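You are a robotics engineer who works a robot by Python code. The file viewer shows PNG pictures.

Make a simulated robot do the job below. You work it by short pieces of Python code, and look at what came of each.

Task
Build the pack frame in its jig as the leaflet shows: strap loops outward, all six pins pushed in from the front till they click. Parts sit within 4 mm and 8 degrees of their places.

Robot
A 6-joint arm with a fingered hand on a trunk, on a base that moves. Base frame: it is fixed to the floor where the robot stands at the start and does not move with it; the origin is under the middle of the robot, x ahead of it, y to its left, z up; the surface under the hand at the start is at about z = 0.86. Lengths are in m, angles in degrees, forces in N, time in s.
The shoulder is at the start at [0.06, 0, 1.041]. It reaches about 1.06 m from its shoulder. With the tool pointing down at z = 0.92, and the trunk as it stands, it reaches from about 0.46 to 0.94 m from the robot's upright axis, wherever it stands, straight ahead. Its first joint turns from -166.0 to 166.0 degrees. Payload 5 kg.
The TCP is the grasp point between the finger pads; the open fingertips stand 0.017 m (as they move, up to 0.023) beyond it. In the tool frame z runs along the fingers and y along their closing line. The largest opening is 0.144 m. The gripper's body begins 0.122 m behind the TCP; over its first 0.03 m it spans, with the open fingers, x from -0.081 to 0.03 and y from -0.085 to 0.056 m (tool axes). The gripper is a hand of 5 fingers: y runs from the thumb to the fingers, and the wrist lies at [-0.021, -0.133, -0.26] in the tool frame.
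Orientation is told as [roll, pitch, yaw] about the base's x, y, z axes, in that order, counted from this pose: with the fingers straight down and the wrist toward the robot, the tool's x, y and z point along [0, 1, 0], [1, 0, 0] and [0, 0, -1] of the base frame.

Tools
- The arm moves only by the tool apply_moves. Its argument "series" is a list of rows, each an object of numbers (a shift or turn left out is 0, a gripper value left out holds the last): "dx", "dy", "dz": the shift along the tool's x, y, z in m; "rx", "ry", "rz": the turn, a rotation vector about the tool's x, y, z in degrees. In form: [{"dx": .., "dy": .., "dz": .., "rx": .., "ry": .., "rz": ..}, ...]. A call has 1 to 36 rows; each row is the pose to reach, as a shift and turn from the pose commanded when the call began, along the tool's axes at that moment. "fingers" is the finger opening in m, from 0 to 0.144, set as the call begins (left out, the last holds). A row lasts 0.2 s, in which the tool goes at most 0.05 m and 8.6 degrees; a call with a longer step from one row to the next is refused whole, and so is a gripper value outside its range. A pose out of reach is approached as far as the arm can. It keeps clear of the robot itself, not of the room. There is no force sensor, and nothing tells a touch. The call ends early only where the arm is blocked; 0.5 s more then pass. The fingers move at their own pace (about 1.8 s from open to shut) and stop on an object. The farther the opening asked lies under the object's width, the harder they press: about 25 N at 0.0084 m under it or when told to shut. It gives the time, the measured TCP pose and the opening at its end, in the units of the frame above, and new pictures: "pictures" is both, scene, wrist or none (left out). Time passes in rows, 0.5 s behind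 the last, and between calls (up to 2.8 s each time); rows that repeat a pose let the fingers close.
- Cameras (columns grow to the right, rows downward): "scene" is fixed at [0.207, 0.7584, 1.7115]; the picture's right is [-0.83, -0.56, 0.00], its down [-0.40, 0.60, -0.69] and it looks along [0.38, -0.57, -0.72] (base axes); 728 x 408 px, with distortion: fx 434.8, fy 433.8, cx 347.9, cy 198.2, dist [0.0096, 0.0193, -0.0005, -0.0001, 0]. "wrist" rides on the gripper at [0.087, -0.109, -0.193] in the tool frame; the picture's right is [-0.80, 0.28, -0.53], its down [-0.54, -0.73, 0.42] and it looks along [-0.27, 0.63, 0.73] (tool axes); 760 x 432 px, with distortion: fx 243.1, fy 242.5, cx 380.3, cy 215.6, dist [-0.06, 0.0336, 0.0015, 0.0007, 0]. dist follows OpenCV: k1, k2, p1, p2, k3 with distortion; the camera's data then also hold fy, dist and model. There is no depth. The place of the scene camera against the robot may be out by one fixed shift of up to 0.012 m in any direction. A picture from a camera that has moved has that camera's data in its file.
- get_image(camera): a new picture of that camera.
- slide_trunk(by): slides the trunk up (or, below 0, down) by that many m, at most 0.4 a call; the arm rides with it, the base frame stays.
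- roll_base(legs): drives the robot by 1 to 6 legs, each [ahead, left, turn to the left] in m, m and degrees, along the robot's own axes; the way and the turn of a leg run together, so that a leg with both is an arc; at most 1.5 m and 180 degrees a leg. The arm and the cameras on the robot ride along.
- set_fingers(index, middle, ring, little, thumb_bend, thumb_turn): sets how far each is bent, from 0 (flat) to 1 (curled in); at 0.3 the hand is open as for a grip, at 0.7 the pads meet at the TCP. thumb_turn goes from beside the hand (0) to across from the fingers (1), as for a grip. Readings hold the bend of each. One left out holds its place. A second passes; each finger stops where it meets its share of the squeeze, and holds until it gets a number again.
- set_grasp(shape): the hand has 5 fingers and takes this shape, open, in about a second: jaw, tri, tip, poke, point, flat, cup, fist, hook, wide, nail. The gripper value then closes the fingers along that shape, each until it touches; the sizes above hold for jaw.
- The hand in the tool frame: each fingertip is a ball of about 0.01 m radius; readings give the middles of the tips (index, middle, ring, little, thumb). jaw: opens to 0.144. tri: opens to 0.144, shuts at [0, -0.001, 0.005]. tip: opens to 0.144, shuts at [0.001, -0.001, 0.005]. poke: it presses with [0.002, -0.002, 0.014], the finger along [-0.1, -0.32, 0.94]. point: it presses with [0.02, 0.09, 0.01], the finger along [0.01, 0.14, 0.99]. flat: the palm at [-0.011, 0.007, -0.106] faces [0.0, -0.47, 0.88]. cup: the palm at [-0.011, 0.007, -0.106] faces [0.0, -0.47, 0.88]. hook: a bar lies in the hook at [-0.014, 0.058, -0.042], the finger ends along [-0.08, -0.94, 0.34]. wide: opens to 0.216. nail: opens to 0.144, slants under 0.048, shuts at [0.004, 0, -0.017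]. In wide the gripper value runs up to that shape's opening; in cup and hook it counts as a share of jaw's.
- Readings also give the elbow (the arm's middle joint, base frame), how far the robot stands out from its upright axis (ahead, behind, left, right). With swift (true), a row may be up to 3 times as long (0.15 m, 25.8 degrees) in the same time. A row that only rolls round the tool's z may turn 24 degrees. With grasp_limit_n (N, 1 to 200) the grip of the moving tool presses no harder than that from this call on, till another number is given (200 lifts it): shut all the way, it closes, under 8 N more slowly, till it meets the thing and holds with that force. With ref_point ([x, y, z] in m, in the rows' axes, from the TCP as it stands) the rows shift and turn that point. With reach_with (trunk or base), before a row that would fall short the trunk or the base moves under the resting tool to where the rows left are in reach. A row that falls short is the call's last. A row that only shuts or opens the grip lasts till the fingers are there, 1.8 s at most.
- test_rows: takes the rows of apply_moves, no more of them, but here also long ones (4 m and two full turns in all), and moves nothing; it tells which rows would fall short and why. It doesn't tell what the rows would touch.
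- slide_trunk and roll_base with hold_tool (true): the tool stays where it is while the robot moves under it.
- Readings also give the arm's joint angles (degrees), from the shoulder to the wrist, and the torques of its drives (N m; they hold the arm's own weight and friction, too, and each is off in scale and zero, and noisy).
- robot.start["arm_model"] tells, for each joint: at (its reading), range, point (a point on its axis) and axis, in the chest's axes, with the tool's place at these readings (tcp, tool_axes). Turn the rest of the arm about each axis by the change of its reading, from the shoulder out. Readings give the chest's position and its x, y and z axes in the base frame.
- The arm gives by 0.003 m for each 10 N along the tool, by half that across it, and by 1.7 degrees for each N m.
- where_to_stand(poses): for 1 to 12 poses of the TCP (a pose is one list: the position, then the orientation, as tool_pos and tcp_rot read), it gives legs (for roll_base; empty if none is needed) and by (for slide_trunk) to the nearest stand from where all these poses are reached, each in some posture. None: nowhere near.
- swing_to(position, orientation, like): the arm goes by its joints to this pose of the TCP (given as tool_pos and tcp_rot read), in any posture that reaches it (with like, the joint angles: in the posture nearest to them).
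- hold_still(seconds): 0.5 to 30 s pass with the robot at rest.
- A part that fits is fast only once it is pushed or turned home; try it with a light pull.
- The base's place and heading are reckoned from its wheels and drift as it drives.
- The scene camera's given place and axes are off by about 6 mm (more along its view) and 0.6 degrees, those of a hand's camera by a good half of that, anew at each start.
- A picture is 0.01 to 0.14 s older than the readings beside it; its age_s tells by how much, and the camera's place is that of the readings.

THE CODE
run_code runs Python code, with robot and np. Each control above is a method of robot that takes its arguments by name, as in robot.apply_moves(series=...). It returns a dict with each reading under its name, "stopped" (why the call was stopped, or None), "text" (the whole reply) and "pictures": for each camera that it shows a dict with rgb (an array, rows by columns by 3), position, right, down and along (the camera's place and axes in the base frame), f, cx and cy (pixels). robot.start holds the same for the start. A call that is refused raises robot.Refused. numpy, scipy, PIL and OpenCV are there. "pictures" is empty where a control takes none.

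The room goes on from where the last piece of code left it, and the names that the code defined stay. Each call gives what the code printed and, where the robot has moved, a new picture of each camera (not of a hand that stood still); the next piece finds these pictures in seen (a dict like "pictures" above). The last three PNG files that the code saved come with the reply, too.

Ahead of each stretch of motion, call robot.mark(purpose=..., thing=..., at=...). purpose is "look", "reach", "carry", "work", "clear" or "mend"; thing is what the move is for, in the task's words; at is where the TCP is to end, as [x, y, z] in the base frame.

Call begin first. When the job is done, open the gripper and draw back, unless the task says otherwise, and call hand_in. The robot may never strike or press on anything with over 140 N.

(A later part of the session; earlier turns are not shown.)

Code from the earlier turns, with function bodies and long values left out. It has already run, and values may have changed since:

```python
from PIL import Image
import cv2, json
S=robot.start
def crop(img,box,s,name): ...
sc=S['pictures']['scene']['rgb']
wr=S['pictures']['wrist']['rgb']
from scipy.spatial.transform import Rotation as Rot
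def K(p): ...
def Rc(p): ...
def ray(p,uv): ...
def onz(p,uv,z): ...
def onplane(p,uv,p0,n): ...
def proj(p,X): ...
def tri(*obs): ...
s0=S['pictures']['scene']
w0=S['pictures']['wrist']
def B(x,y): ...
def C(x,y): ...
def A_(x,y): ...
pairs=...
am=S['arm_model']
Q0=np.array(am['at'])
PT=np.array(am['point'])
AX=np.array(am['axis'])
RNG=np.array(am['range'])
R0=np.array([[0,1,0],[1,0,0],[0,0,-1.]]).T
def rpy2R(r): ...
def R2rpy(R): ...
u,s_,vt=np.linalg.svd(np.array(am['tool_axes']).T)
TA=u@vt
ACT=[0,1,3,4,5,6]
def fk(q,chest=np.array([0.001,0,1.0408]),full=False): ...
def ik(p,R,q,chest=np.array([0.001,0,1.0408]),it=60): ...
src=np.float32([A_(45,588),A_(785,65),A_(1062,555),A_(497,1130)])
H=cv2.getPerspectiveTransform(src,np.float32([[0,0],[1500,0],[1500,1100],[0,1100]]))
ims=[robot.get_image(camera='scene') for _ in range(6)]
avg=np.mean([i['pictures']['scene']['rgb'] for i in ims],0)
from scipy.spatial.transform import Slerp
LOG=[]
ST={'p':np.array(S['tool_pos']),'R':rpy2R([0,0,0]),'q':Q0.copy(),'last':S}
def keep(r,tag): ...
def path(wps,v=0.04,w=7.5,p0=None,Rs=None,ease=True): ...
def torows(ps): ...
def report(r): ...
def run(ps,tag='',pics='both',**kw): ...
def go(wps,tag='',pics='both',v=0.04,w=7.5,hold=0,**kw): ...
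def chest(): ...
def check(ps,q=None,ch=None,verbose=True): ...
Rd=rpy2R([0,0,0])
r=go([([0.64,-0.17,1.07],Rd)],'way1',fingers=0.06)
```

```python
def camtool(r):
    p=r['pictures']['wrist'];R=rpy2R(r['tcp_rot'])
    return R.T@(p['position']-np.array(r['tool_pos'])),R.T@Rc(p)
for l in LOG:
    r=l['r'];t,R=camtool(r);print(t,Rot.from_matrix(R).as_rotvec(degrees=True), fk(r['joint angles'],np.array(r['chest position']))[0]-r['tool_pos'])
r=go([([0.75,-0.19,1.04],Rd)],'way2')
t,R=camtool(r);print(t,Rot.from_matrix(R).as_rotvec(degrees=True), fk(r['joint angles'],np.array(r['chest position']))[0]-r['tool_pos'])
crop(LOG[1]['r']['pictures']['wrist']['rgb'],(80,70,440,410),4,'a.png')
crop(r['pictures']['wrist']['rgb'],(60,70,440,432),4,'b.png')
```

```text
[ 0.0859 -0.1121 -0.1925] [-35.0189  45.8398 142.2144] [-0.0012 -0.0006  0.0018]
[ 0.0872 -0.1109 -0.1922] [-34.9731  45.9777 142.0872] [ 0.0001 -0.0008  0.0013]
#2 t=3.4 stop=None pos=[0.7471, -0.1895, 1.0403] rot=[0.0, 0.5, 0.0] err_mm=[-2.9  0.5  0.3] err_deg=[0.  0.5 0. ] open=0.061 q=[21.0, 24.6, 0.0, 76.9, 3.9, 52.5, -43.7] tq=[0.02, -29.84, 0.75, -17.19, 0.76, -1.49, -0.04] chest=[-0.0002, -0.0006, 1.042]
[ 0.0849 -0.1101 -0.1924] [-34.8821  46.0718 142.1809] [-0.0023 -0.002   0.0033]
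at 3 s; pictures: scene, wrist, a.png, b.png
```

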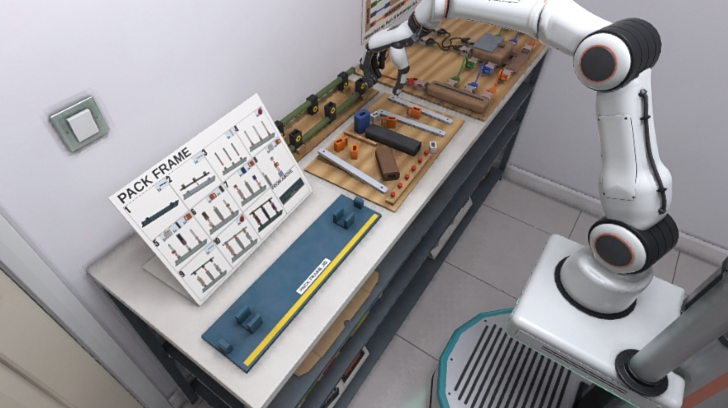

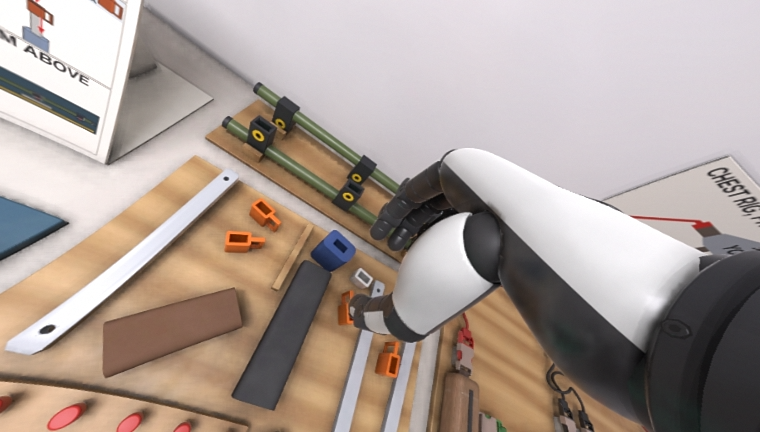

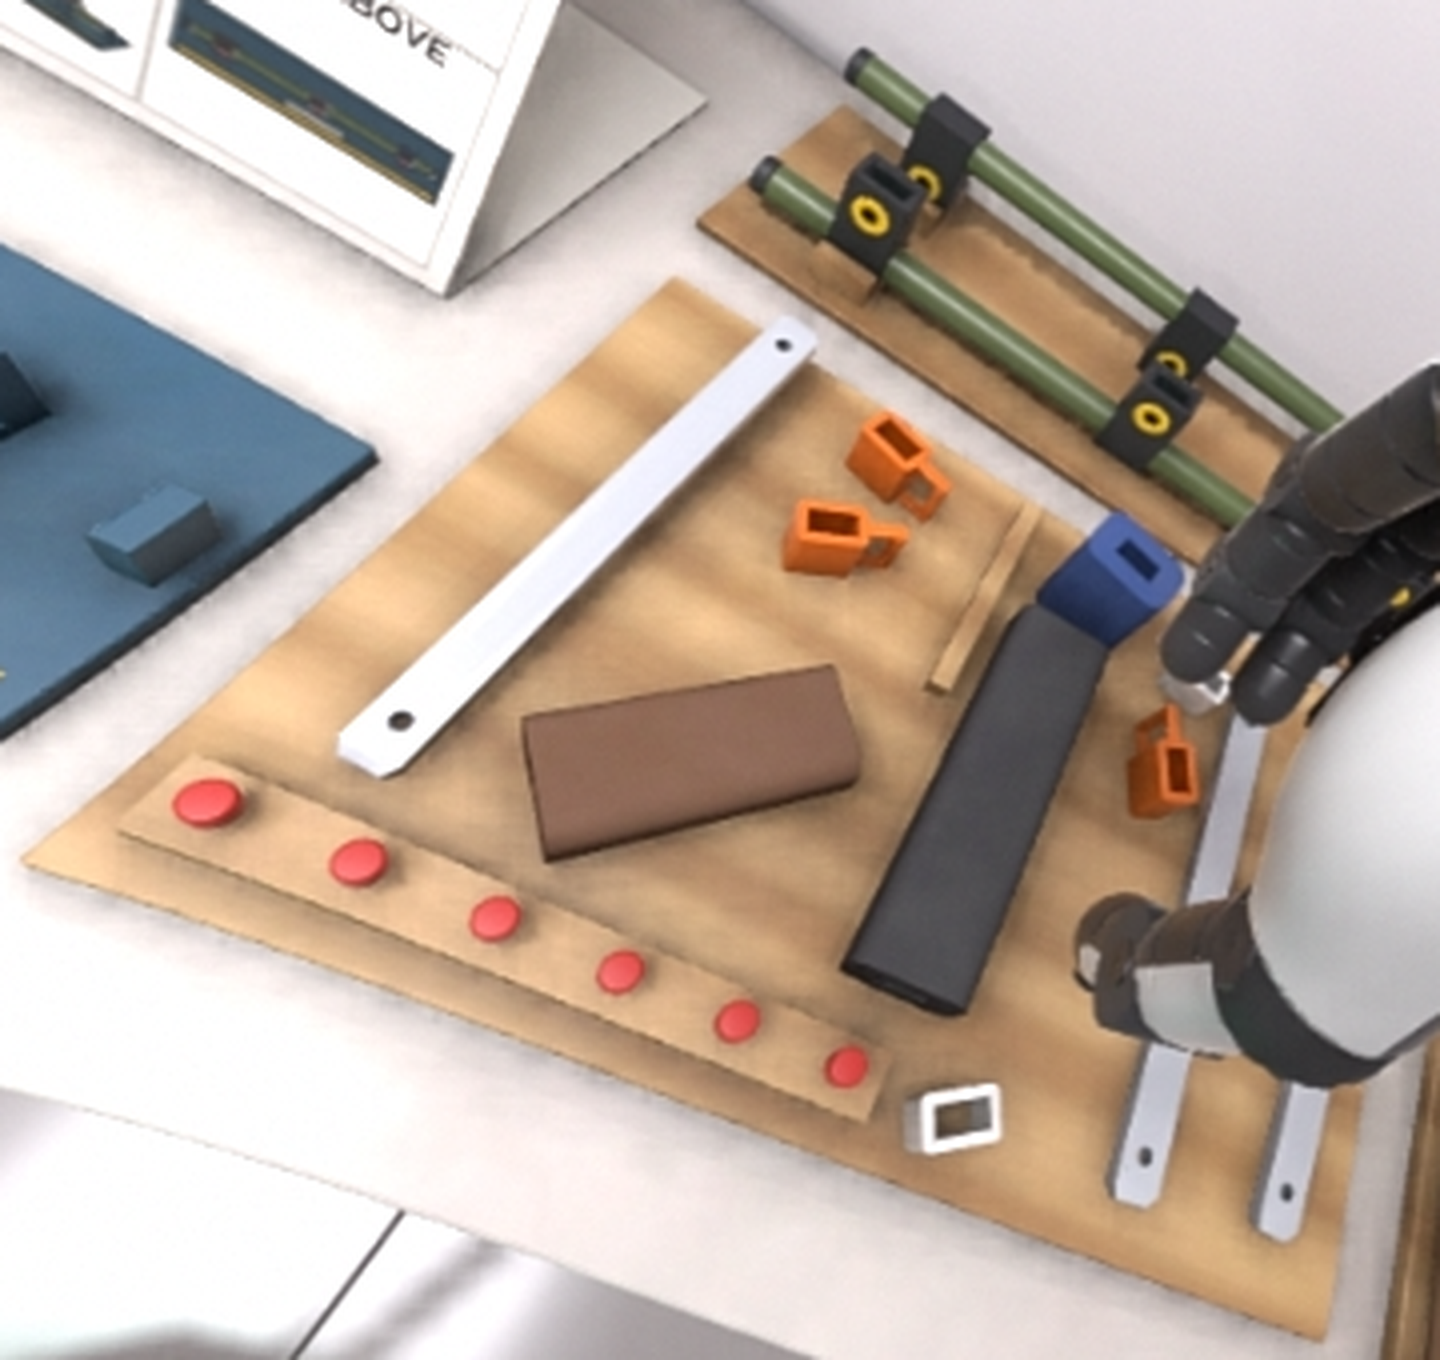

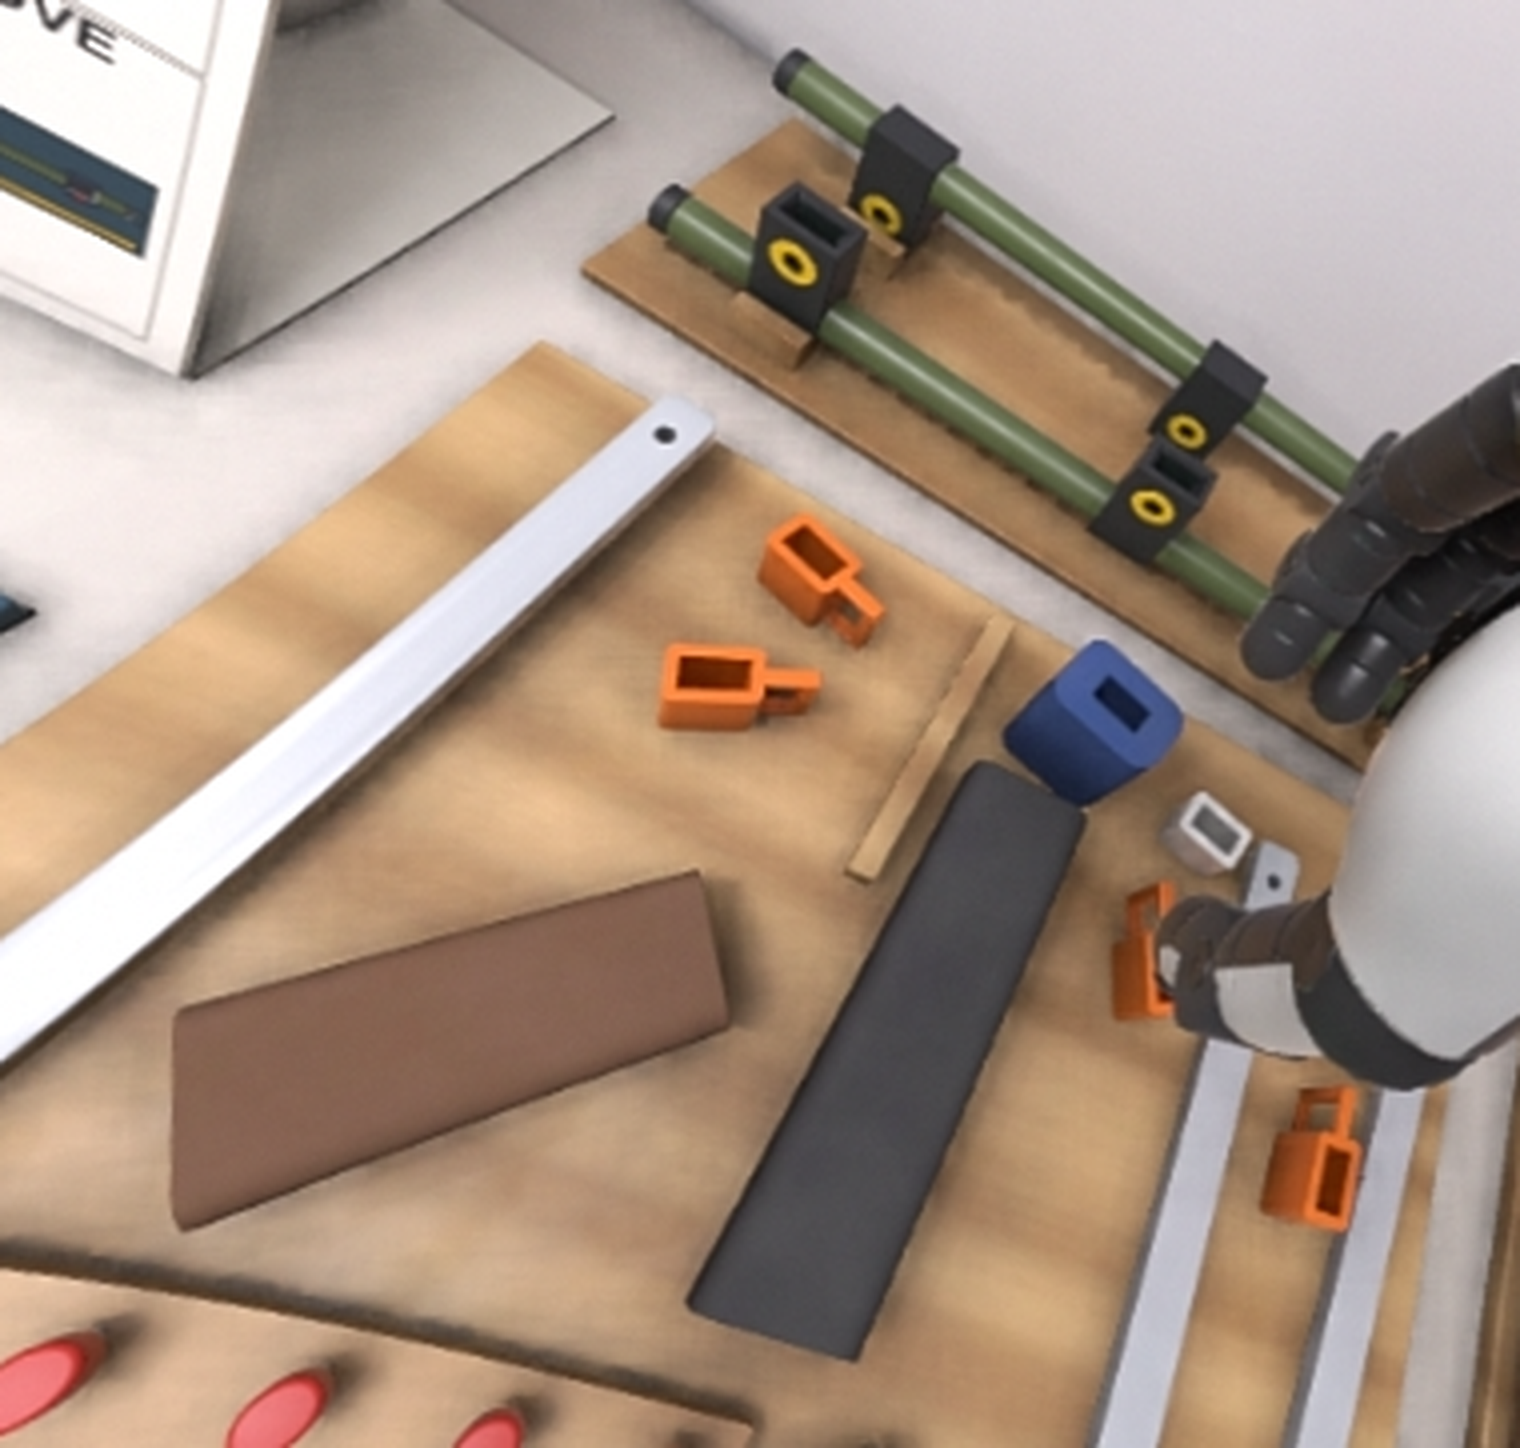

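```python
def W(i): return LOG[i]['r']['pictures']['wrist']
def SC(i): return LOG[i]['r']['pictures']['scene']
for i,l in enumerate(LOG):
    p=W(i);pc,Rcmd=l['cmd']
    print(Rcmd.T@(p['position']-pc),Rot.from_matrix(Rcmd.T@Rc(p)).as_rotvec(degrees=True),p['position'],p['right'],p['along'])
print(robot.get_image(camera='wrist')['pictures']['wrist']['position'])
from PIL import ImageDraw
def zoom(img,box,s,name=None,pts=None,lines=None,grid=True,gamma=1.0):
    """crop with a grid labelled in source pixel coordinates (pixel centres at integers)"""
    x0,y0,x1,y1=box
    a=np.asarray(img).astype(np.float32)
    if gamma!=1: a=255*(a/255)**gamma
    im=Image.fromarray(a.clip(0,255).astype(np.uint8)).crop(box).resize((int((x1-x0)*s),int((y1-y0)*s)),Image.BICUBIC)
    d=ImageDraw.Draw(im,'RGBA');f=lambda u:((u[0]+.5-x0)*s,(u[1]+.5-y0)*s)
    if grid:
        st=10 if s>=5 else 20
        for x in range((x0//st+1)*st,x1,st):
            X=f((x,0))[0];d.line([(X,0),(X,8)],fill=(255,255,0,255));d.text((X+2,8),str(x),fill=(255,255,0,255),stroke_width=1,stroke_fill=(0,0,0))
            for y in range((y0//st+1)*st,y1,st):
                Y=f((0,y))[1];d.ellipse([X-1,Y-1,X+1,Y+1],fill=(0,255,255,200))
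        for y in range((y0//st+1)*st,y1,st):
            Y=f((0,y))[1];d.line([(0,Y),(8,Y)],fill=(255,255,0,255));d.text((10,Y-5),str(y),fill=(255,255,0,255),stroke_width=1,stroke_fill=(0,0,0))
    for L in (lines or []):
        col=(0,255,0,200)
        if isinstance(L,tuple): L,col=L
        d.line([f(u) for u in L],fill=col,width=1)
    for u in (pts if pts is not None else []):
        X,Y=f(u);d.line([(X-5,Y),(X+5,Y)],fill=(255,0,255,255));d.line([(X,Y-5),(X,Y+5)],fill=(255,0,255,255))
    if name: im.save(name)
    return im
def blob(img,uv,r,kind='dark'):
    a=np.asarray(img).astype(float);u,v=uv
    for _ in range(4):
        x0,y0=int(round(u))-r-1,int(round(v))-r-1;x0=max(x0,0);y0=max(y0,0)
        w=a[y0:y0+2*r+3,x0:x0+2*r+3];yy,xx=np.mgrid[y0:y0+w.shape[0],x0:x0+w.shape[1]]
        m=np.hypot(xx-u,yy-v)<=r+.3
        if kind=='dark': g=-w.mean(2)
        elif kind=='red': g=w[...,0]-1.6*w[...,1]+0.6*w[...,2]
        elif kind=='yellow': g=(w[...,0]+w[...,1])/2-w[...,2]
        lo,hi=np.percentile(g[m],25),g[m].max()
        ww=np.clip((g-lo)/(hi-lo)*2-0.5,0,1)*m
        u,v=(ww*xx).sum()/ww.sum(),(ww*yy).sum()/ww.sum()
    return (round(u,2),round(v,2))
def mk(x0,y0,s): return lambda x,y:(x0+x/s-.5,y0+y/s-.5)
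D1=mk(80,70,4);D2=mk(60,70,4);E0=mk(0,0,4);F=mk(180,180,5)
OBS={}
def ob(n,**kw):
    for k,v in kw.items(): OBS.setdefault(n,{})['S' if k=='S' else int(k[1:])]=tuple(v)
avgS=avg
im={'S':avgS,0:wr,1:W(1)['rgb'],2:W(2)['rgb']}
for k,(a,b,c) in enumerate(zip([(797,803),(840,750),(882,697),(922,647),(960,599),(999,553)],[(208,755),(321,814),(429,871),(533,924),(631,974),(726,1023)],[(208,803),(359,863),(496,918),(621,972),(737,1021),(847,1067)])):
    ob(f'pin{k+1}',S=blob(avgS,B(*a),4,'red'),w0=blob(wr,C(*b),7,'red'),w1=blob(im[1],D1(*c),11,'red'))
ob('sA1',S=blob(avgS,B(730,764),2),w0=blob(wr,C(327,702),3),w1=blob(im[1],D1(400,720),5),w2=blob(im[2],(47,329),10))
ob('sA2',S=blob(avgS,B(384,548),2),w0=blob(wr,C(625,367),2),w1=blob(im[1],D1(783,344),3),w2=blob(im[2],D2(665,434),4))
ob('sB2',S=blob(avgS,B(732,311),2),w0=blob(wr,C(1071,748),2),w2=blob(im[2],D2(1273,882),3))
ob('sB1',S=blob(avgS,B(1080,431),2),w1=blob(im[1],D1(1145,1156),3))
ob('sC1',S=blob(avgS,B(1126,356),2),w1=blob(im[1],D1(1286,1192),3))
ob('rL1',S=blob(avgS,B(230,470),4,'yellow'),w0=blob(wr,C(698,241),6,'yellow'),w1=blob(im[1],D1(869,215),7,'yellow'),w2=blob(im[2],D2(792,262),9,'yellow'))
ob('rL2',S=blob(avgS,B(437,302),4,'yellow'),w0=blob(wr,C(970,443),5,'yellow'),w1=blob(im[1],D1(1151,417),6,'yellow'),w2=blob(im[2],D2(1152,507),7,'yellow'))
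ob('rT2',S=blob(avgS,B(331,296),4,'yellow'),w2=blob(im[2],D2(1187,430),6,'yellow'))
ob('trayFL',S=B(808,908),w0=C(73,801),w1=D1(22,860))
ob('trayBL',S=B(267,655),w0=C(511,301),w1=D1(677,277),w2=D2(541,341))
ob('trayFR',S=B(1227,363),w1=D1(1325,1339))
ob('rackFL',w0=C(523,245),w1=D1(697,221),w2=D2(582,268))
ob('rackBL',w0=C(648,126),w1=D1(843,104),w2=D2(794,120))
ob('jigBR',S=F(808,70),w0=E0(977,689),w1=D1(375,452))
ob('jigFR',S=F(1006,174),w0=E0(786,878),w1=(76.5,254))
ob('leafBR',S=A_(1063,556),w0=E0(1010,574),w1=D1(447,296),w2=D2(190,378))
ob('foot',w0=E0(1175,419),w1=D1(707,101),w2=D2(613,117))
ob('or1',S=B(475,487),w0=C(733,458),w1=D1(897,437),w2=D2(815,553))
ob('or2',S=B(568,522),w0=C(683,538),w1=D1(833,519),w2=D2(714,671))
ob('or3',S=B(786,347),w0=C(1003,783),w1=D1(1178,772))
ob('or4',S=B(942,293),w2=D2(1333,1182))
ob('wh1',S=B(1038,503),w0=C(825,1079),w1=D1(962,1118))
ob('wh2',S=B(693,322),w2=D2(1215,828))
ob('blue',S=B(615,320),w1=D1(1137,557),w2=D2(1122,704))
ob('yelR1',S=F(992,175),w0=E0(773,857))
from scipy.optimize import least_squares
from scipy.sparse import lil_matrix
MT=np.array([0.087,-0.109,-0.193]);MR=np.mean([camtool(l['r'])[1] for l in LOG],0);u,_,vt=np.linalg.svd(MR);MR=u@vt
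print(MR)
```

```text
[ 0.0861 -0.1119 -0.1925] [-35.0734  45.8281 142.3047] [ 0.4128 -0.0417  1.3194] [ 0.2834 -0.7966  0.5341] [ 0.6258 -0.2683 -0.7323]
[ 0.0866 -0.112  -0.1945] [-34.9923  45.8375 142.2032] [ 0.528  -0.0834  1.2645] [ 0.2851 -0.7961  0.5339] [ 0.6263 -0.2668 -0.7324]
[ 0.0854 -0.1113 -0.1937] [-34.7064  45.428  142.3087] [ 0.6387 -0.1046  1.2337] [ 0.2891 -0.7969  0.5305] [ 0.622  -0.2649 -0.7368]
[ 0.6387 -0.1046  1.2337]
[[-0.7961 -0.5435 -0.266 ]
 [ 0.2849 -0.7245  0.6276]
 [-0.5338  0.4239  0.7317]]
at 3 s; pictures: none, as the robot has not moved
```

```python
def rv(x): return Rot.from_rotvec(x).as_matrix()
def lg(R): return Rot.from_matrix(R).as_rotvec()
def fproj(p,pos,Rm,X):
    Xc=(np.atleast_2d(X)-pos)@Rm;x=Xc[:,0]/Xc[:,2];y=Xc[:,1]/Xc[:,2];k1,k2,p1,p2,k3=p['dist'];r2=x*x+y*y
    g=1+k1*r2+k2*r2*r2
    return np.c_[p['f']*(x*g+2*p1*x*y+p2*(r2+2*x*x))+p['cx'],p['fy']*(y*g+p1*(r2+2*y*y)+2*p2*x*y)+p['cy']]
CAL={'sp':np.array(s0['position']),'sR':Rc(s0),'mt':MT.copy(),'mR':MR.copy(),'ct':np.array([0.086,-0.111,-0.1927]),'off':np.zeros(3)}
TP={}  # adjusted tool poses per view
PTS={}
def toolprior(i):
    r=LOG[i]['r'];p=W(i);R1=rpy2R(r['tcp_rot']);R2=Rc(p)@MR.T
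    Rm=rv(lg(R2@R1.T)/2)@R1
    return (np.array(r['tool_pos'])+p['position']-R2@CAL['ct'])/2,Rm
def tool(i): return TP[i] if i in TP else toolprior(i)
def cam(i):
    if i=='S': pos,Rm,p=CAL['sp'],CAL['sR'],s0
    else:
        t,R=tool(i);pos,Rm,p=t+R@CAL['mt'],R@CAL['mR'],w0
    q={k:p[k] for k in('f','fy','cx','cy','dist')};q.update(position=pos,right=Rm[:,0],down=Rm[:,1],along=Rm[:,2]);return q
EXTRA=[]   # functions of PTS -> residuals
TOBS=[]    # (view,uv,point in tool frame, sigma) for the scene camera; view 'W' for wrist camera
def BA(sig=0.4,verbose=True):
    names=[n for n in OBS if len(OBS[n])>=2];views=sorted({v for n in names for v in OBS[n] if v!='S'}|{t[0] for t in TOBS if t[0]!='W'})
    pri={v:toolprior(v) for v in views}
    X0=np.array([PTS[n] if n in PTS else tri(*[(cam(v),uv) for v,uv in OBS[n].items()])[0] for n in names])
    by={v:([k for k,n in enumerate(names) if v in OBS[n]],np.array([OBS[n][v] for n in names if v in OBS[n]])) for v in ['S']+views}
    nv=len(views);sR0=Rc(s0)
    def unpack(x):
        sp=s0['position']+x[:3];sR=rv(x[3:6])@sR0;mt=MT+x[6:9];mR=rv(x[9:12])@MR
        tp={v:(pri[v][0]+x[15+6*k:18+6*k],rv(x[18+6*k:21+6*k])@pri[v][1]) for k,v in enumerate(views)}
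        return sp,sR,mt,mR,tp,x[15+6*nv:].reshape(-1,3)
    def res(x,det=False):
        sp,sR,mt,mR,tp,X=unpack(x);o=[];dd={}
        for v,(idx,uv) in by.items():
            if not idx: continue
            e=(fproj(s0,sp,sR,X[idx]) if v=='S' else fproj(w0,tp[v][0]+tp[v][1]@mt,tp[v][1]@mR,X[idx]))-uv
            dd[v]=e;e=e.ravel()/sig;o.append(np.sign(e)*np.sqrt(2*4*(np.sqrt(1+e*e/4)-1)))
        for v,uv,Xt,sg in TOBS:
            e=(fproj(w0,mt,mR,Xt) if v=='W' else fproj(s0,sp,sR,tp[v][0]+tp[v][1]@Xt))[0]-uv
            o.append(e/sg)
            if det: print('tobs',v,np.round(e,1))
        o+=[x[:3]/0.01,x[3:6]/np.radians(0.6),x[6:9]/0.003,x[9:12]/np.radians(0.35),x[12:15]/0.002]
        for k,v in enumerate(views):
            o+=[x[15+6*k:18+6*k]/0.0007,x[18+6*k:21+6*k]/np.radians(0.12)]
            if not LOG[v].get('contact'):
                o+=[(tp[v][0]-LOG[v]['cmd'][0]-x[12:15])/0.001]
        P=dict(zip(names,X))
        for f in EXTRA: o.append(np.ravel(f(P)))
        return dd if det else np.concatenate(o)
    x0=np.r_[CAL['sp']-s0['position'],lg(CAL['sR']@sR0.T),CAL['mt']-MT,lg(CAL['mR']@MR.T),CAL['off'],np.zeros(6*nv),X0.ravel()]
    sol=least_squares(res,x0,x_scale=1e-3,method='lm' if len(x0)<700 else 'trf');x=sol.x
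    sp,sR,mt,mR,tp,X=unpack(x);CAL.update(sp=sp,sR=sR,mt=mt,mR=mR,off=x[12:15]);TP.update(tp);PTS.update(zip(names,X))
    cov=np.linalg.inv(sol.jac.T@sol.jac);sd=np.sqrt(np.diag(cov))
    print('cost',round(sol.cost,1),'scene',x[:3]*1e3,np.degrees(x[3:6]),'mount',x[6:9]*1e3,'+-',sd[6:9]*1e3,np.degrees(x[9:12]),'off',x[12:15]*1e3)
    dd=res(x,True)
    for v in dd:
        bad=[(names[k],np.round(e,1).tolist()) for k,e in zip(by[v][0],dd[v]) if np.hypot(*e)>1.2]
        print(v,'n',len(dd[v]),'rms',np.sqrt((dd[v]**2).mean()).round(2),bad, '' if v=='S' else (np.round((tp[v][0]-LOG[v]['cmd'][0])*1e3,1),np.round(np.degrees(lg(tp[v][1]@LOG[v]['cmd'][1].T)),2)))
    if verbose:
        for k,n in enumerate(names): print(n,X[k],(sd[15+6*nv+3*k:18+6*nv+3*k]*1e3).round(1))
def lev(ns,s=0.0004): return lambda P:(np.array([P[n][2] for n in ns])-np.mean([P[n][2] for n in ns]))/s
EXTRA+=[lev([f'pin{k}' for k in range(1,7)]),lev(['trayFL','trayBL','trayFR'],0.001),lev(['or1','or2','or3','or4'],0.001),lev(['wh1','wh2'],0.001),lev(['rL1','rL2'])]
BA()
```

```text
cost 37.5 scene [7.5871 0.7908 4.4138] [0.2417 0.0677 0.8273] mount [-0.0613 -0.6538  0.449 ] +- [2.8986 2.8943 2.9072] [ 0.0253 -0.0667  0.1628] off [-1.3488 -0.088   0.5635]
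S n 28 rms 0.37 [('sB2', [-0.4, -1.7])] 
0 n 24 rms 0.25 [] (array([-1. , -0. ,  0.3]), array([-0.03,  0.01, -0.11]))
1 n 26 rms 0.17 [] (array([-1.1, -0.4,  1.3]), array([-0.04,  0.1 , -0.11]))
2 n 16 rms 0.15 [] (array([-2.3,  0.2,  0.2]), array([0.07, 0.49, 0.01]))
pin1 [0.5732 0.0362 0.8901] [3.2 3.4 3.4]
pin2 [ 0.5745 -0.0038  0.8901] [3.2 3.3 3.5]
pin3 [ 0.5757 -0.0439  0.8901] [3.2 3.3 3.5]
pin4 [ 0.5768 -0.0839  0.8901] [3.2 3.4 3.5]
pin5 [ 0.578  -0.1239  0.8902] [3.2 3.4 3.5]
pin6 [ 0.579  -0.1639  0.8901] [3.2 3.5 3.5]
sA1 [0.6175 0.0193 0.8746] [3.3 3.4 3.5]
sA2 [0.8218 0.0083 0.8962] [3.5 3.4 3.7]
sB2 [ 0.8058 -0.2834  0.8653] [3.9 4.2 5. ]
sB1 [ 0.5997 -0.3039  0.8527] [3.5 4.5 4.9]
sC1 [ 0.6002 -0.3447  0.8997] [3.5 5.1 5.1]
rL1 [0.9067 0.0177 0.9115] [3.8 3.5 3.8]
rL2 [ 0.9056 -0.1522  0.9116] [3.8 3.5 3.8]
rT2 [ 0.976  -0.152   0.8897] [4.4 3.7 4.4]
trayFL [0.5484 0.0643 0.8625] [3.3 3.4 3.6]
trayBL [0.8461 0.0726 0.8634] [3.7 3.5 3.7]
trayFR [ 0.5629 -0.4049  0.863 ] [3.5 5.  3.8]
rackFL [0.8854 0.0872 0.8605] [4.3 3.8 4.7]
rackBL [1.0235 0.0863 0.8614] [6.4 4.1 5.8]
jigBR [0.6985 0.0943 0.8638] [3.4 3.4 3.8]
jigFR [0.5718 0.0949 0.8611] [3.3 3.4 3.6]
leafBR [0.7744 0.1265 0.8584] [3.5 3.5 3.8]
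foot [0.9656 0.1342 0.8547] [5.2 4.1 5.1]
or1 [ 0.8126 -0.0549  0.8971] [3.5 3.4 3.7]
or2 [ 0.7573 -0.0544  0.898 ] [3.4 3.3 3.7]
or3 [ 0.7413 -0.2393  0.8973] [3.6 3.7 3.8]
or4 [ 0.7014 -0.3276  0.8976] [3.4 4.1 3.8]
wh1 [ 0.5795 -0.2091  0.8898] [3.3 3.6 3.9]
wh2 [ 0.8022 -0.2392  0.8901] [3.6 3.8 4. ]
blue [ 0.8083 -0.1732  0.9275] [3.6 3.5 4. ]
yelR1 [0.5754 0.1034 0.8661] [3.3 3.4 3.8]
at 3 s; pictures: none, as the robot has not moved
```

```python
def sphere(c,X,r):
    d=X-c['position'];d/=np.linalg.norm(d);a=np.cross(d,[0.3,0.5,1]);a/=np.linalg.norm(a);b=np.cross(d,a)
    th=np.linspace(0,2*np.pi,30);return proj(c,X+r*(np.outer(np.cos(th),a)+np.outer(np.sin(th),b)))
def tips(i):
    t,R=tool(i);return t+np.array(LOG[i]['r']['fingertips'])@R.T
def tipl(i,c,r=0.01): return [sphere(c,X,r) for X in tips(i)]
a=zoom(W(1)['rgb'],(330,190,440,350),7,lines=tipl(1,cam(1)),gamma=.7)
b=zoom(W(0)['rgb'],(320,170,440,390),5,lines=tipl(0,cam(0)),gamma=.7)
def side(*ims,name='a.png'):
    o=Image.new('RGB',(sum(i.width+4 for i in ims),max(i.height for i in ims)));x=0
    for i in ims:o.paste(i,(x,0));x+=i.width+4
    o.save(name)
side(a,b)
side(zoom(avgS,(405,60,500,120),8,lines=tipl(0,cam('S')),gamma=.7),zoom(SC(1)['rgb'],(385,55,450,115),8,lines=tipl(1,cam('S')),gamma=.7),name='b.png')
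zoom(W(2)['rgb'],(205,75,385,230),8,'c.png',gamma=.6)
```

```text
at 3 s; pictures: a.png, b.png, c.png
```

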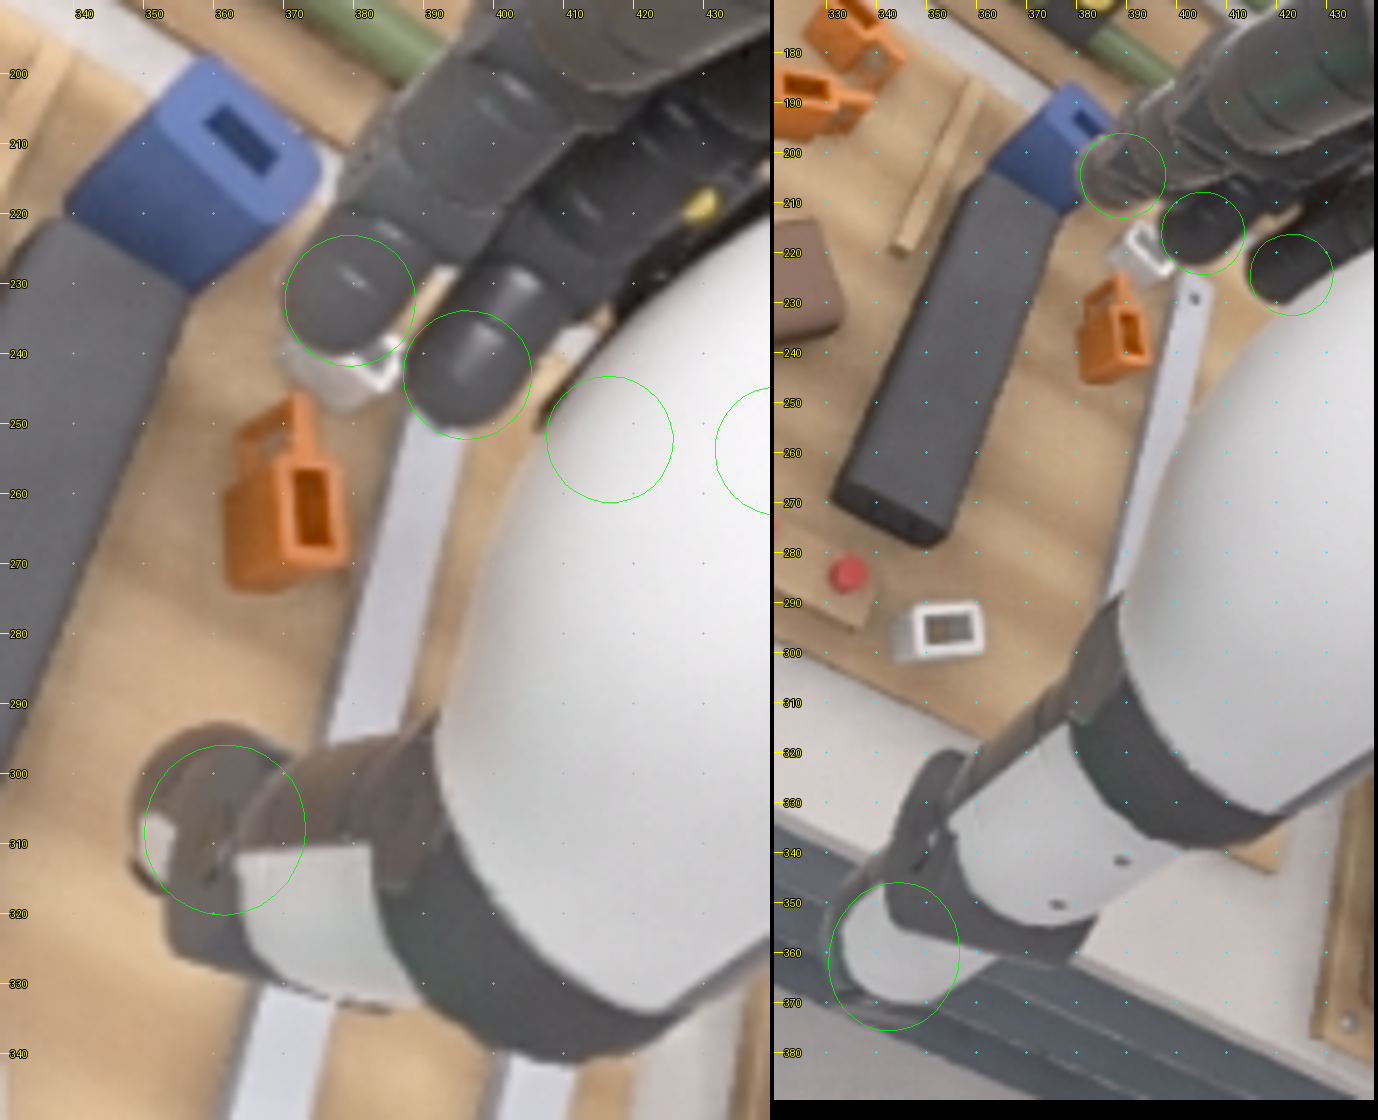

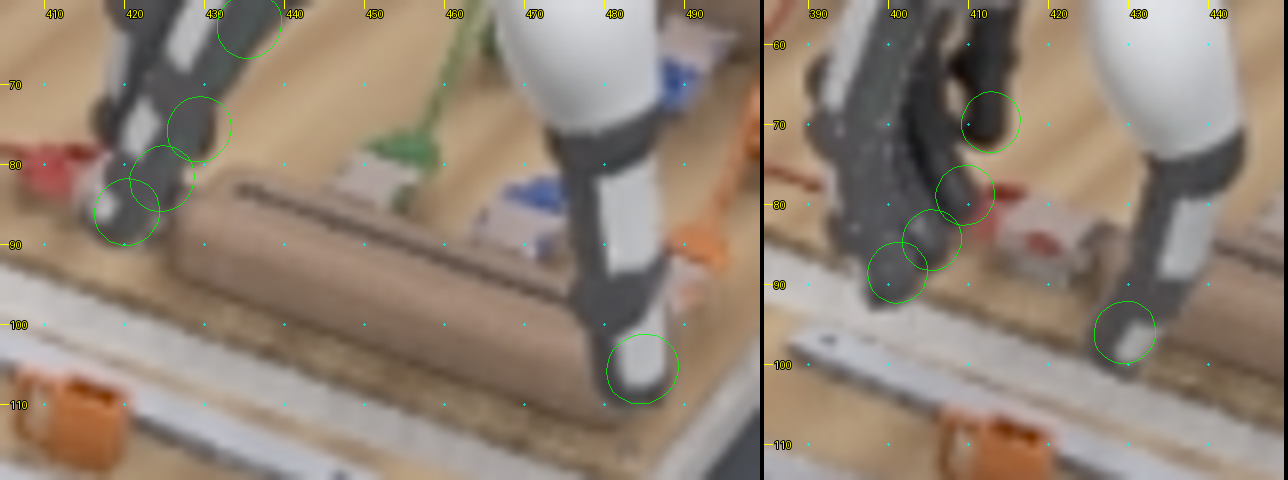

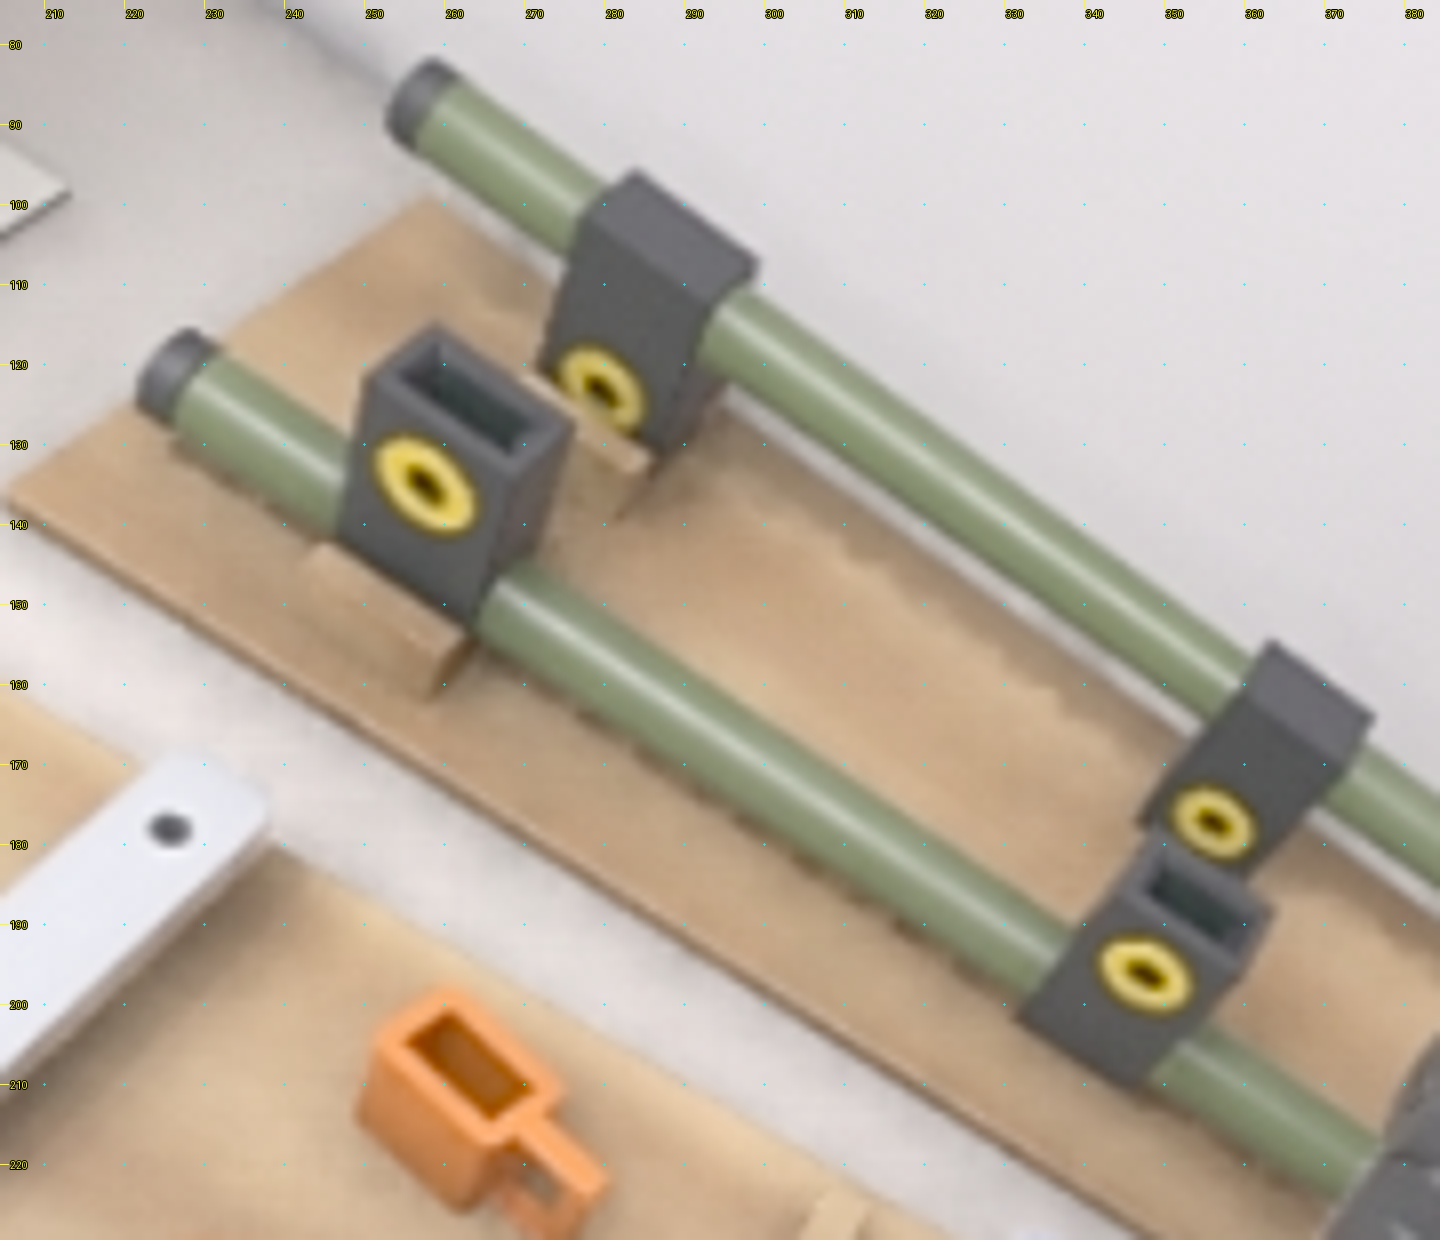

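```python
ft=lambda i,k:np.array(LOG[i]['r']['fingertips'][k])
TOBS[:]=[('W',(378.4,231.0),ft(1,0),.8),('W',(396,241.6),ft(1,1),.8),('W',(359.7,305.3),ft(1,4),1.5),('W',(388.7,203),ft(0,0),1.),('W',(404.7,214.5),ft(0,1),1),('W',(422.3,222.6),ft(0,2),1),
(0,(419.8,86.2),ft(0,0),.6),(0,(483.8,105.8),ft(0,4),.6),(1,(400.7,89.1),ft(1,0),.6),(1,(429.3,97),ft(1,4),.6),(1,(412,69.6),ft(1,3),.6)]
ob('rL3',S=blob(avgS,B(617,155),3,'yellow'))
EXTRA.append(lambda P:[(P['sB1'][2]-P['sB2'][2])/0.001,(P['sC1'][2]-P['sB2'][2])/0.001,(np.linalg.norm(P['rL1']-P['rL2'])-0.17)/0.001])
BA()
G=mk(205,75,8);c=cam(2)
xf=PTS['rL1'][0]
for n,u in dict(tFL=G(363,378),tFR=G(510,475),bFL=G(338,535),bFR=G(470,625)).items(): print(n,onplane(c,u,[xf,0,0],[1,0,0]))
zt=onplane(c,G(510,475),[xf,0,0],[1,0,0])[2]
for n,u in dict(tBL=G(434,322),tBR=G(576,422),iFL=G(395,378),iFR=G(512,455),iBR=G(540,422),iBL=G(436,350)).items(): print(n,onz(c,u,zt))
xf=PTS['rL2'][0]
for n,u in dict(tFL=G(1130,888),tFR=G(1240,957),bFL=G(1015,1020),bFR=G(1135,1093)).items(): print(n,onplane(c,u,[xf,0,0],[1,0,0]))
for n,u in dict(tBL=G(1163,840),tBR=G(1275,910)).items(): print(n,onz(c,u,zt))
print('rL3',onz(cam('S'),OBS['rL3']['S'],PTS['rL1'][2]))
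print('tube end',onplane(c,G(160,368),[xf+.011,0,0],[1,0,0]),onplane(c,G(800,742),[xf+.011,0,0],[1,0,0]),onplane(c,G(770,795),[xf+.011,0,0],[1,0,0]))
xf=PTS['rT2'][0]
for n,u in dict(tFL=G(1243,692),tFR=G(1340,770),bFL=G(1140,822),t1FL=G(578,218),t1FR=G(708,310),b1FR=G(665,455)).items(): print(n,onplane(c,u,[xf,0,0],[1,0,0]))
zoom(W(1)['rgb'],(0,120,190,270),7,'a.png',gamma=.7)
zoom(avgS,(195,185,390,380),7,'b.png',gamma=.7)
zoom(W(0)['rgb'],(145,135,250,225),12,'c.png',gamma=.7)
```

```text
cost 64.1 scene [ 7.0969 -1.5816  6.3299] [0.314  0.1406 0.8379] mount [-1.5479 -1.4861  0.6053] +- [1.0706 1.1073 1.3156] [ 0.0708 -0.1011  0.185 ] off [-1.3481 -0.0846  0.5607]
tobs W [ 0.3 -0.2]
tobs W [-0.6 -0.2]
tobs W [0.9 0.6]
tobs W [-0.2  0.1]
tobs W [-0.2  0.2]
tobs W [-0.   0.5]
tobs 0 [-0.2  0.1]
tobs 0 [0.2 0.2]
tobs 1 [-0.1 -0.3]
tobs 1 [-0.4 -0.7]
tobs 1 [0.2 0.3]
S n 28 rms 0.71 [('sB2', [-0.4, -1.5]), ('sB1', [1.4, -1.3]), ('sC1', [-1.2, 4.2])] 
0 n 24 rms 0.27 [] (array([-1. , -0. ,  0.3]), array([-0.02,  0.01, -0.11]))
1 n 26 rms 0.18 [] (array([-1.2, -0.4,  1.3]), array([-0.06,  0.08, -0.11]))
2 n 16 rms 0.15 [] (array([-2.3,  0.1,  0.2]), array([0.06, 0.49, 0.01]))
pin1 [0.572  0.0344 0.8901] [1.3 1.4 1.7]
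pin2 [ 0.5733 -0.0056  0.8901] [1.2 1.4 1.7]
pin3 [ 0.5745 -0.0456  0.8901] [1.2 1.3 1.7]
pin4 [ 0.5756 -0.0857  0.8901] [1.1 1.3 1.7]
pin5 [ 0.5768 -0.1257  0.8901] [1.1 1.4 1.7]
pin6 [ 0.5778 -0.1656  0.8901] [1.1 1.4 1.7]
sA1 [0.6164 0.0175 0.8744] [1.3 1.4 1.9]
sA2 [0.8208 0.0065 0.8958] [1.6 1.3 2.2]
sB2 [ 0.8056 -0.2863  0.863 ] [2.1 2.3 3.3]
sB1 [ 0.5965 -0.2999  0.8623] [1.4 2.5 3.3]
sC1 [ 0.6062 -0.373   0.8636] [1.6 3.2 3.4]
rL1 [0.9057 0.0159 0.9109] [1.9 1.3 2. ]
rL2 [ 0.9047 -0.1541  0.9109] [1.8 1.3 2. ]
rT2 [ 0.9753 -0.154   0.8889] [2.8 1.7 2.9]
trayFL [0.5473 0.0625 0.8622] [1.3 1.5 2.1]
trayBL [0.845  0.0708 0.863 ] [1.8 1.4 2.2]
trayFR [ 0.5616 -0.4069  0.8626] [1.5 3.2 2.3]
rackFL [0.8843 0.0854 0.8599] [2.9 2.  3.5]
rackBL [1.0225 0.0844 0.8607] [5.3 2.5 4.8]
jigBR [0.6974 0.0925 0.8634] [1.6 1.5 2.3]
jigFR [0.5707 0.0931 0.8609] [1.4 1.6 2.2]
leafBR [0.7733 0.1247 0.858 ] [1.7 1.5 2.3]
foot [0.9645 0.1323 0.8541] [3.9 2.5 4. ]
or1 [ 0.8116 -0.0567  0.8967] [1.6 1.2 2. ]
or2 [ 0.7563 -0.0562  0.8976] [1.4 1.2 2. ]
or3 [ 0.7403 -0.2412  0.8969] [1.7 1.7 2.1]
or4 [ 0.7003 -0.3297  0.8971] [1.4 2.3 2.2]
wh1 [ 0.5784 -0.2109  0.8894] [1.2 1.6 2.4]
wh2 [ 0.8012 -0.241   0.8897] [1.8 1.8 2.5]
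blue [ 0.8073 -0.1751  0.927 ] [1.8 1.3 2.4]
yelR1 [0.5742 0.1016 0.866 ] [1.5 1.6 2.3]
tFL [0.9057 0.0317 0.9266]
tFR [0.9057 0.0013 0.9274]
bFL [0.9057 0.0307 0.8818]
bFR [0.9057 0.0007 0.881 ]
tBL [0.9272 0.0315 0.9274]
tBR [0.9269 0.0004 0.9274]
iFL [0.9096 0.0279 0.9274]
iFR [0.9102 0.0037 0.9274]
iBR [0.9214 0.0049 0.9274]
iBL [0.9214 0.0272 0.9274]
tFL [ 0.9047 -0.1393  0.9313]
tFR [ 0.9047 -0.1659  0.933 ]
bFL [ 0.9047 -0.1386  0.8713]
bFR [ 0.9047 -0.1705  0.8731]
tBL [ 0.9247 -0.1407  0.9274]
tBR [ 0.9267 -0.1693  0.9274]
rL3 [ 0.9041 -0.3245  0.9109]
tube end [0.9157 0.0766 0.8825] [ 0.9157 -0.0672  0.8975] [ 0.9157 -0.0669  0.8764]
tFL [ 0.9753 -0.1394  0.9292]
tFR [ 0.9753 -0.1681  0.9273]
bFL [ 0.9753 -0.1399  0.8737]
t1FL [0.9753 0.0302 0.9275]
t1FR [ 0.9753 -0.0007  0.9279]
b1FR [ 0.9753 -0.0029  0.8839]
at 3 s; pictures: a.png, b.png, c.png
```

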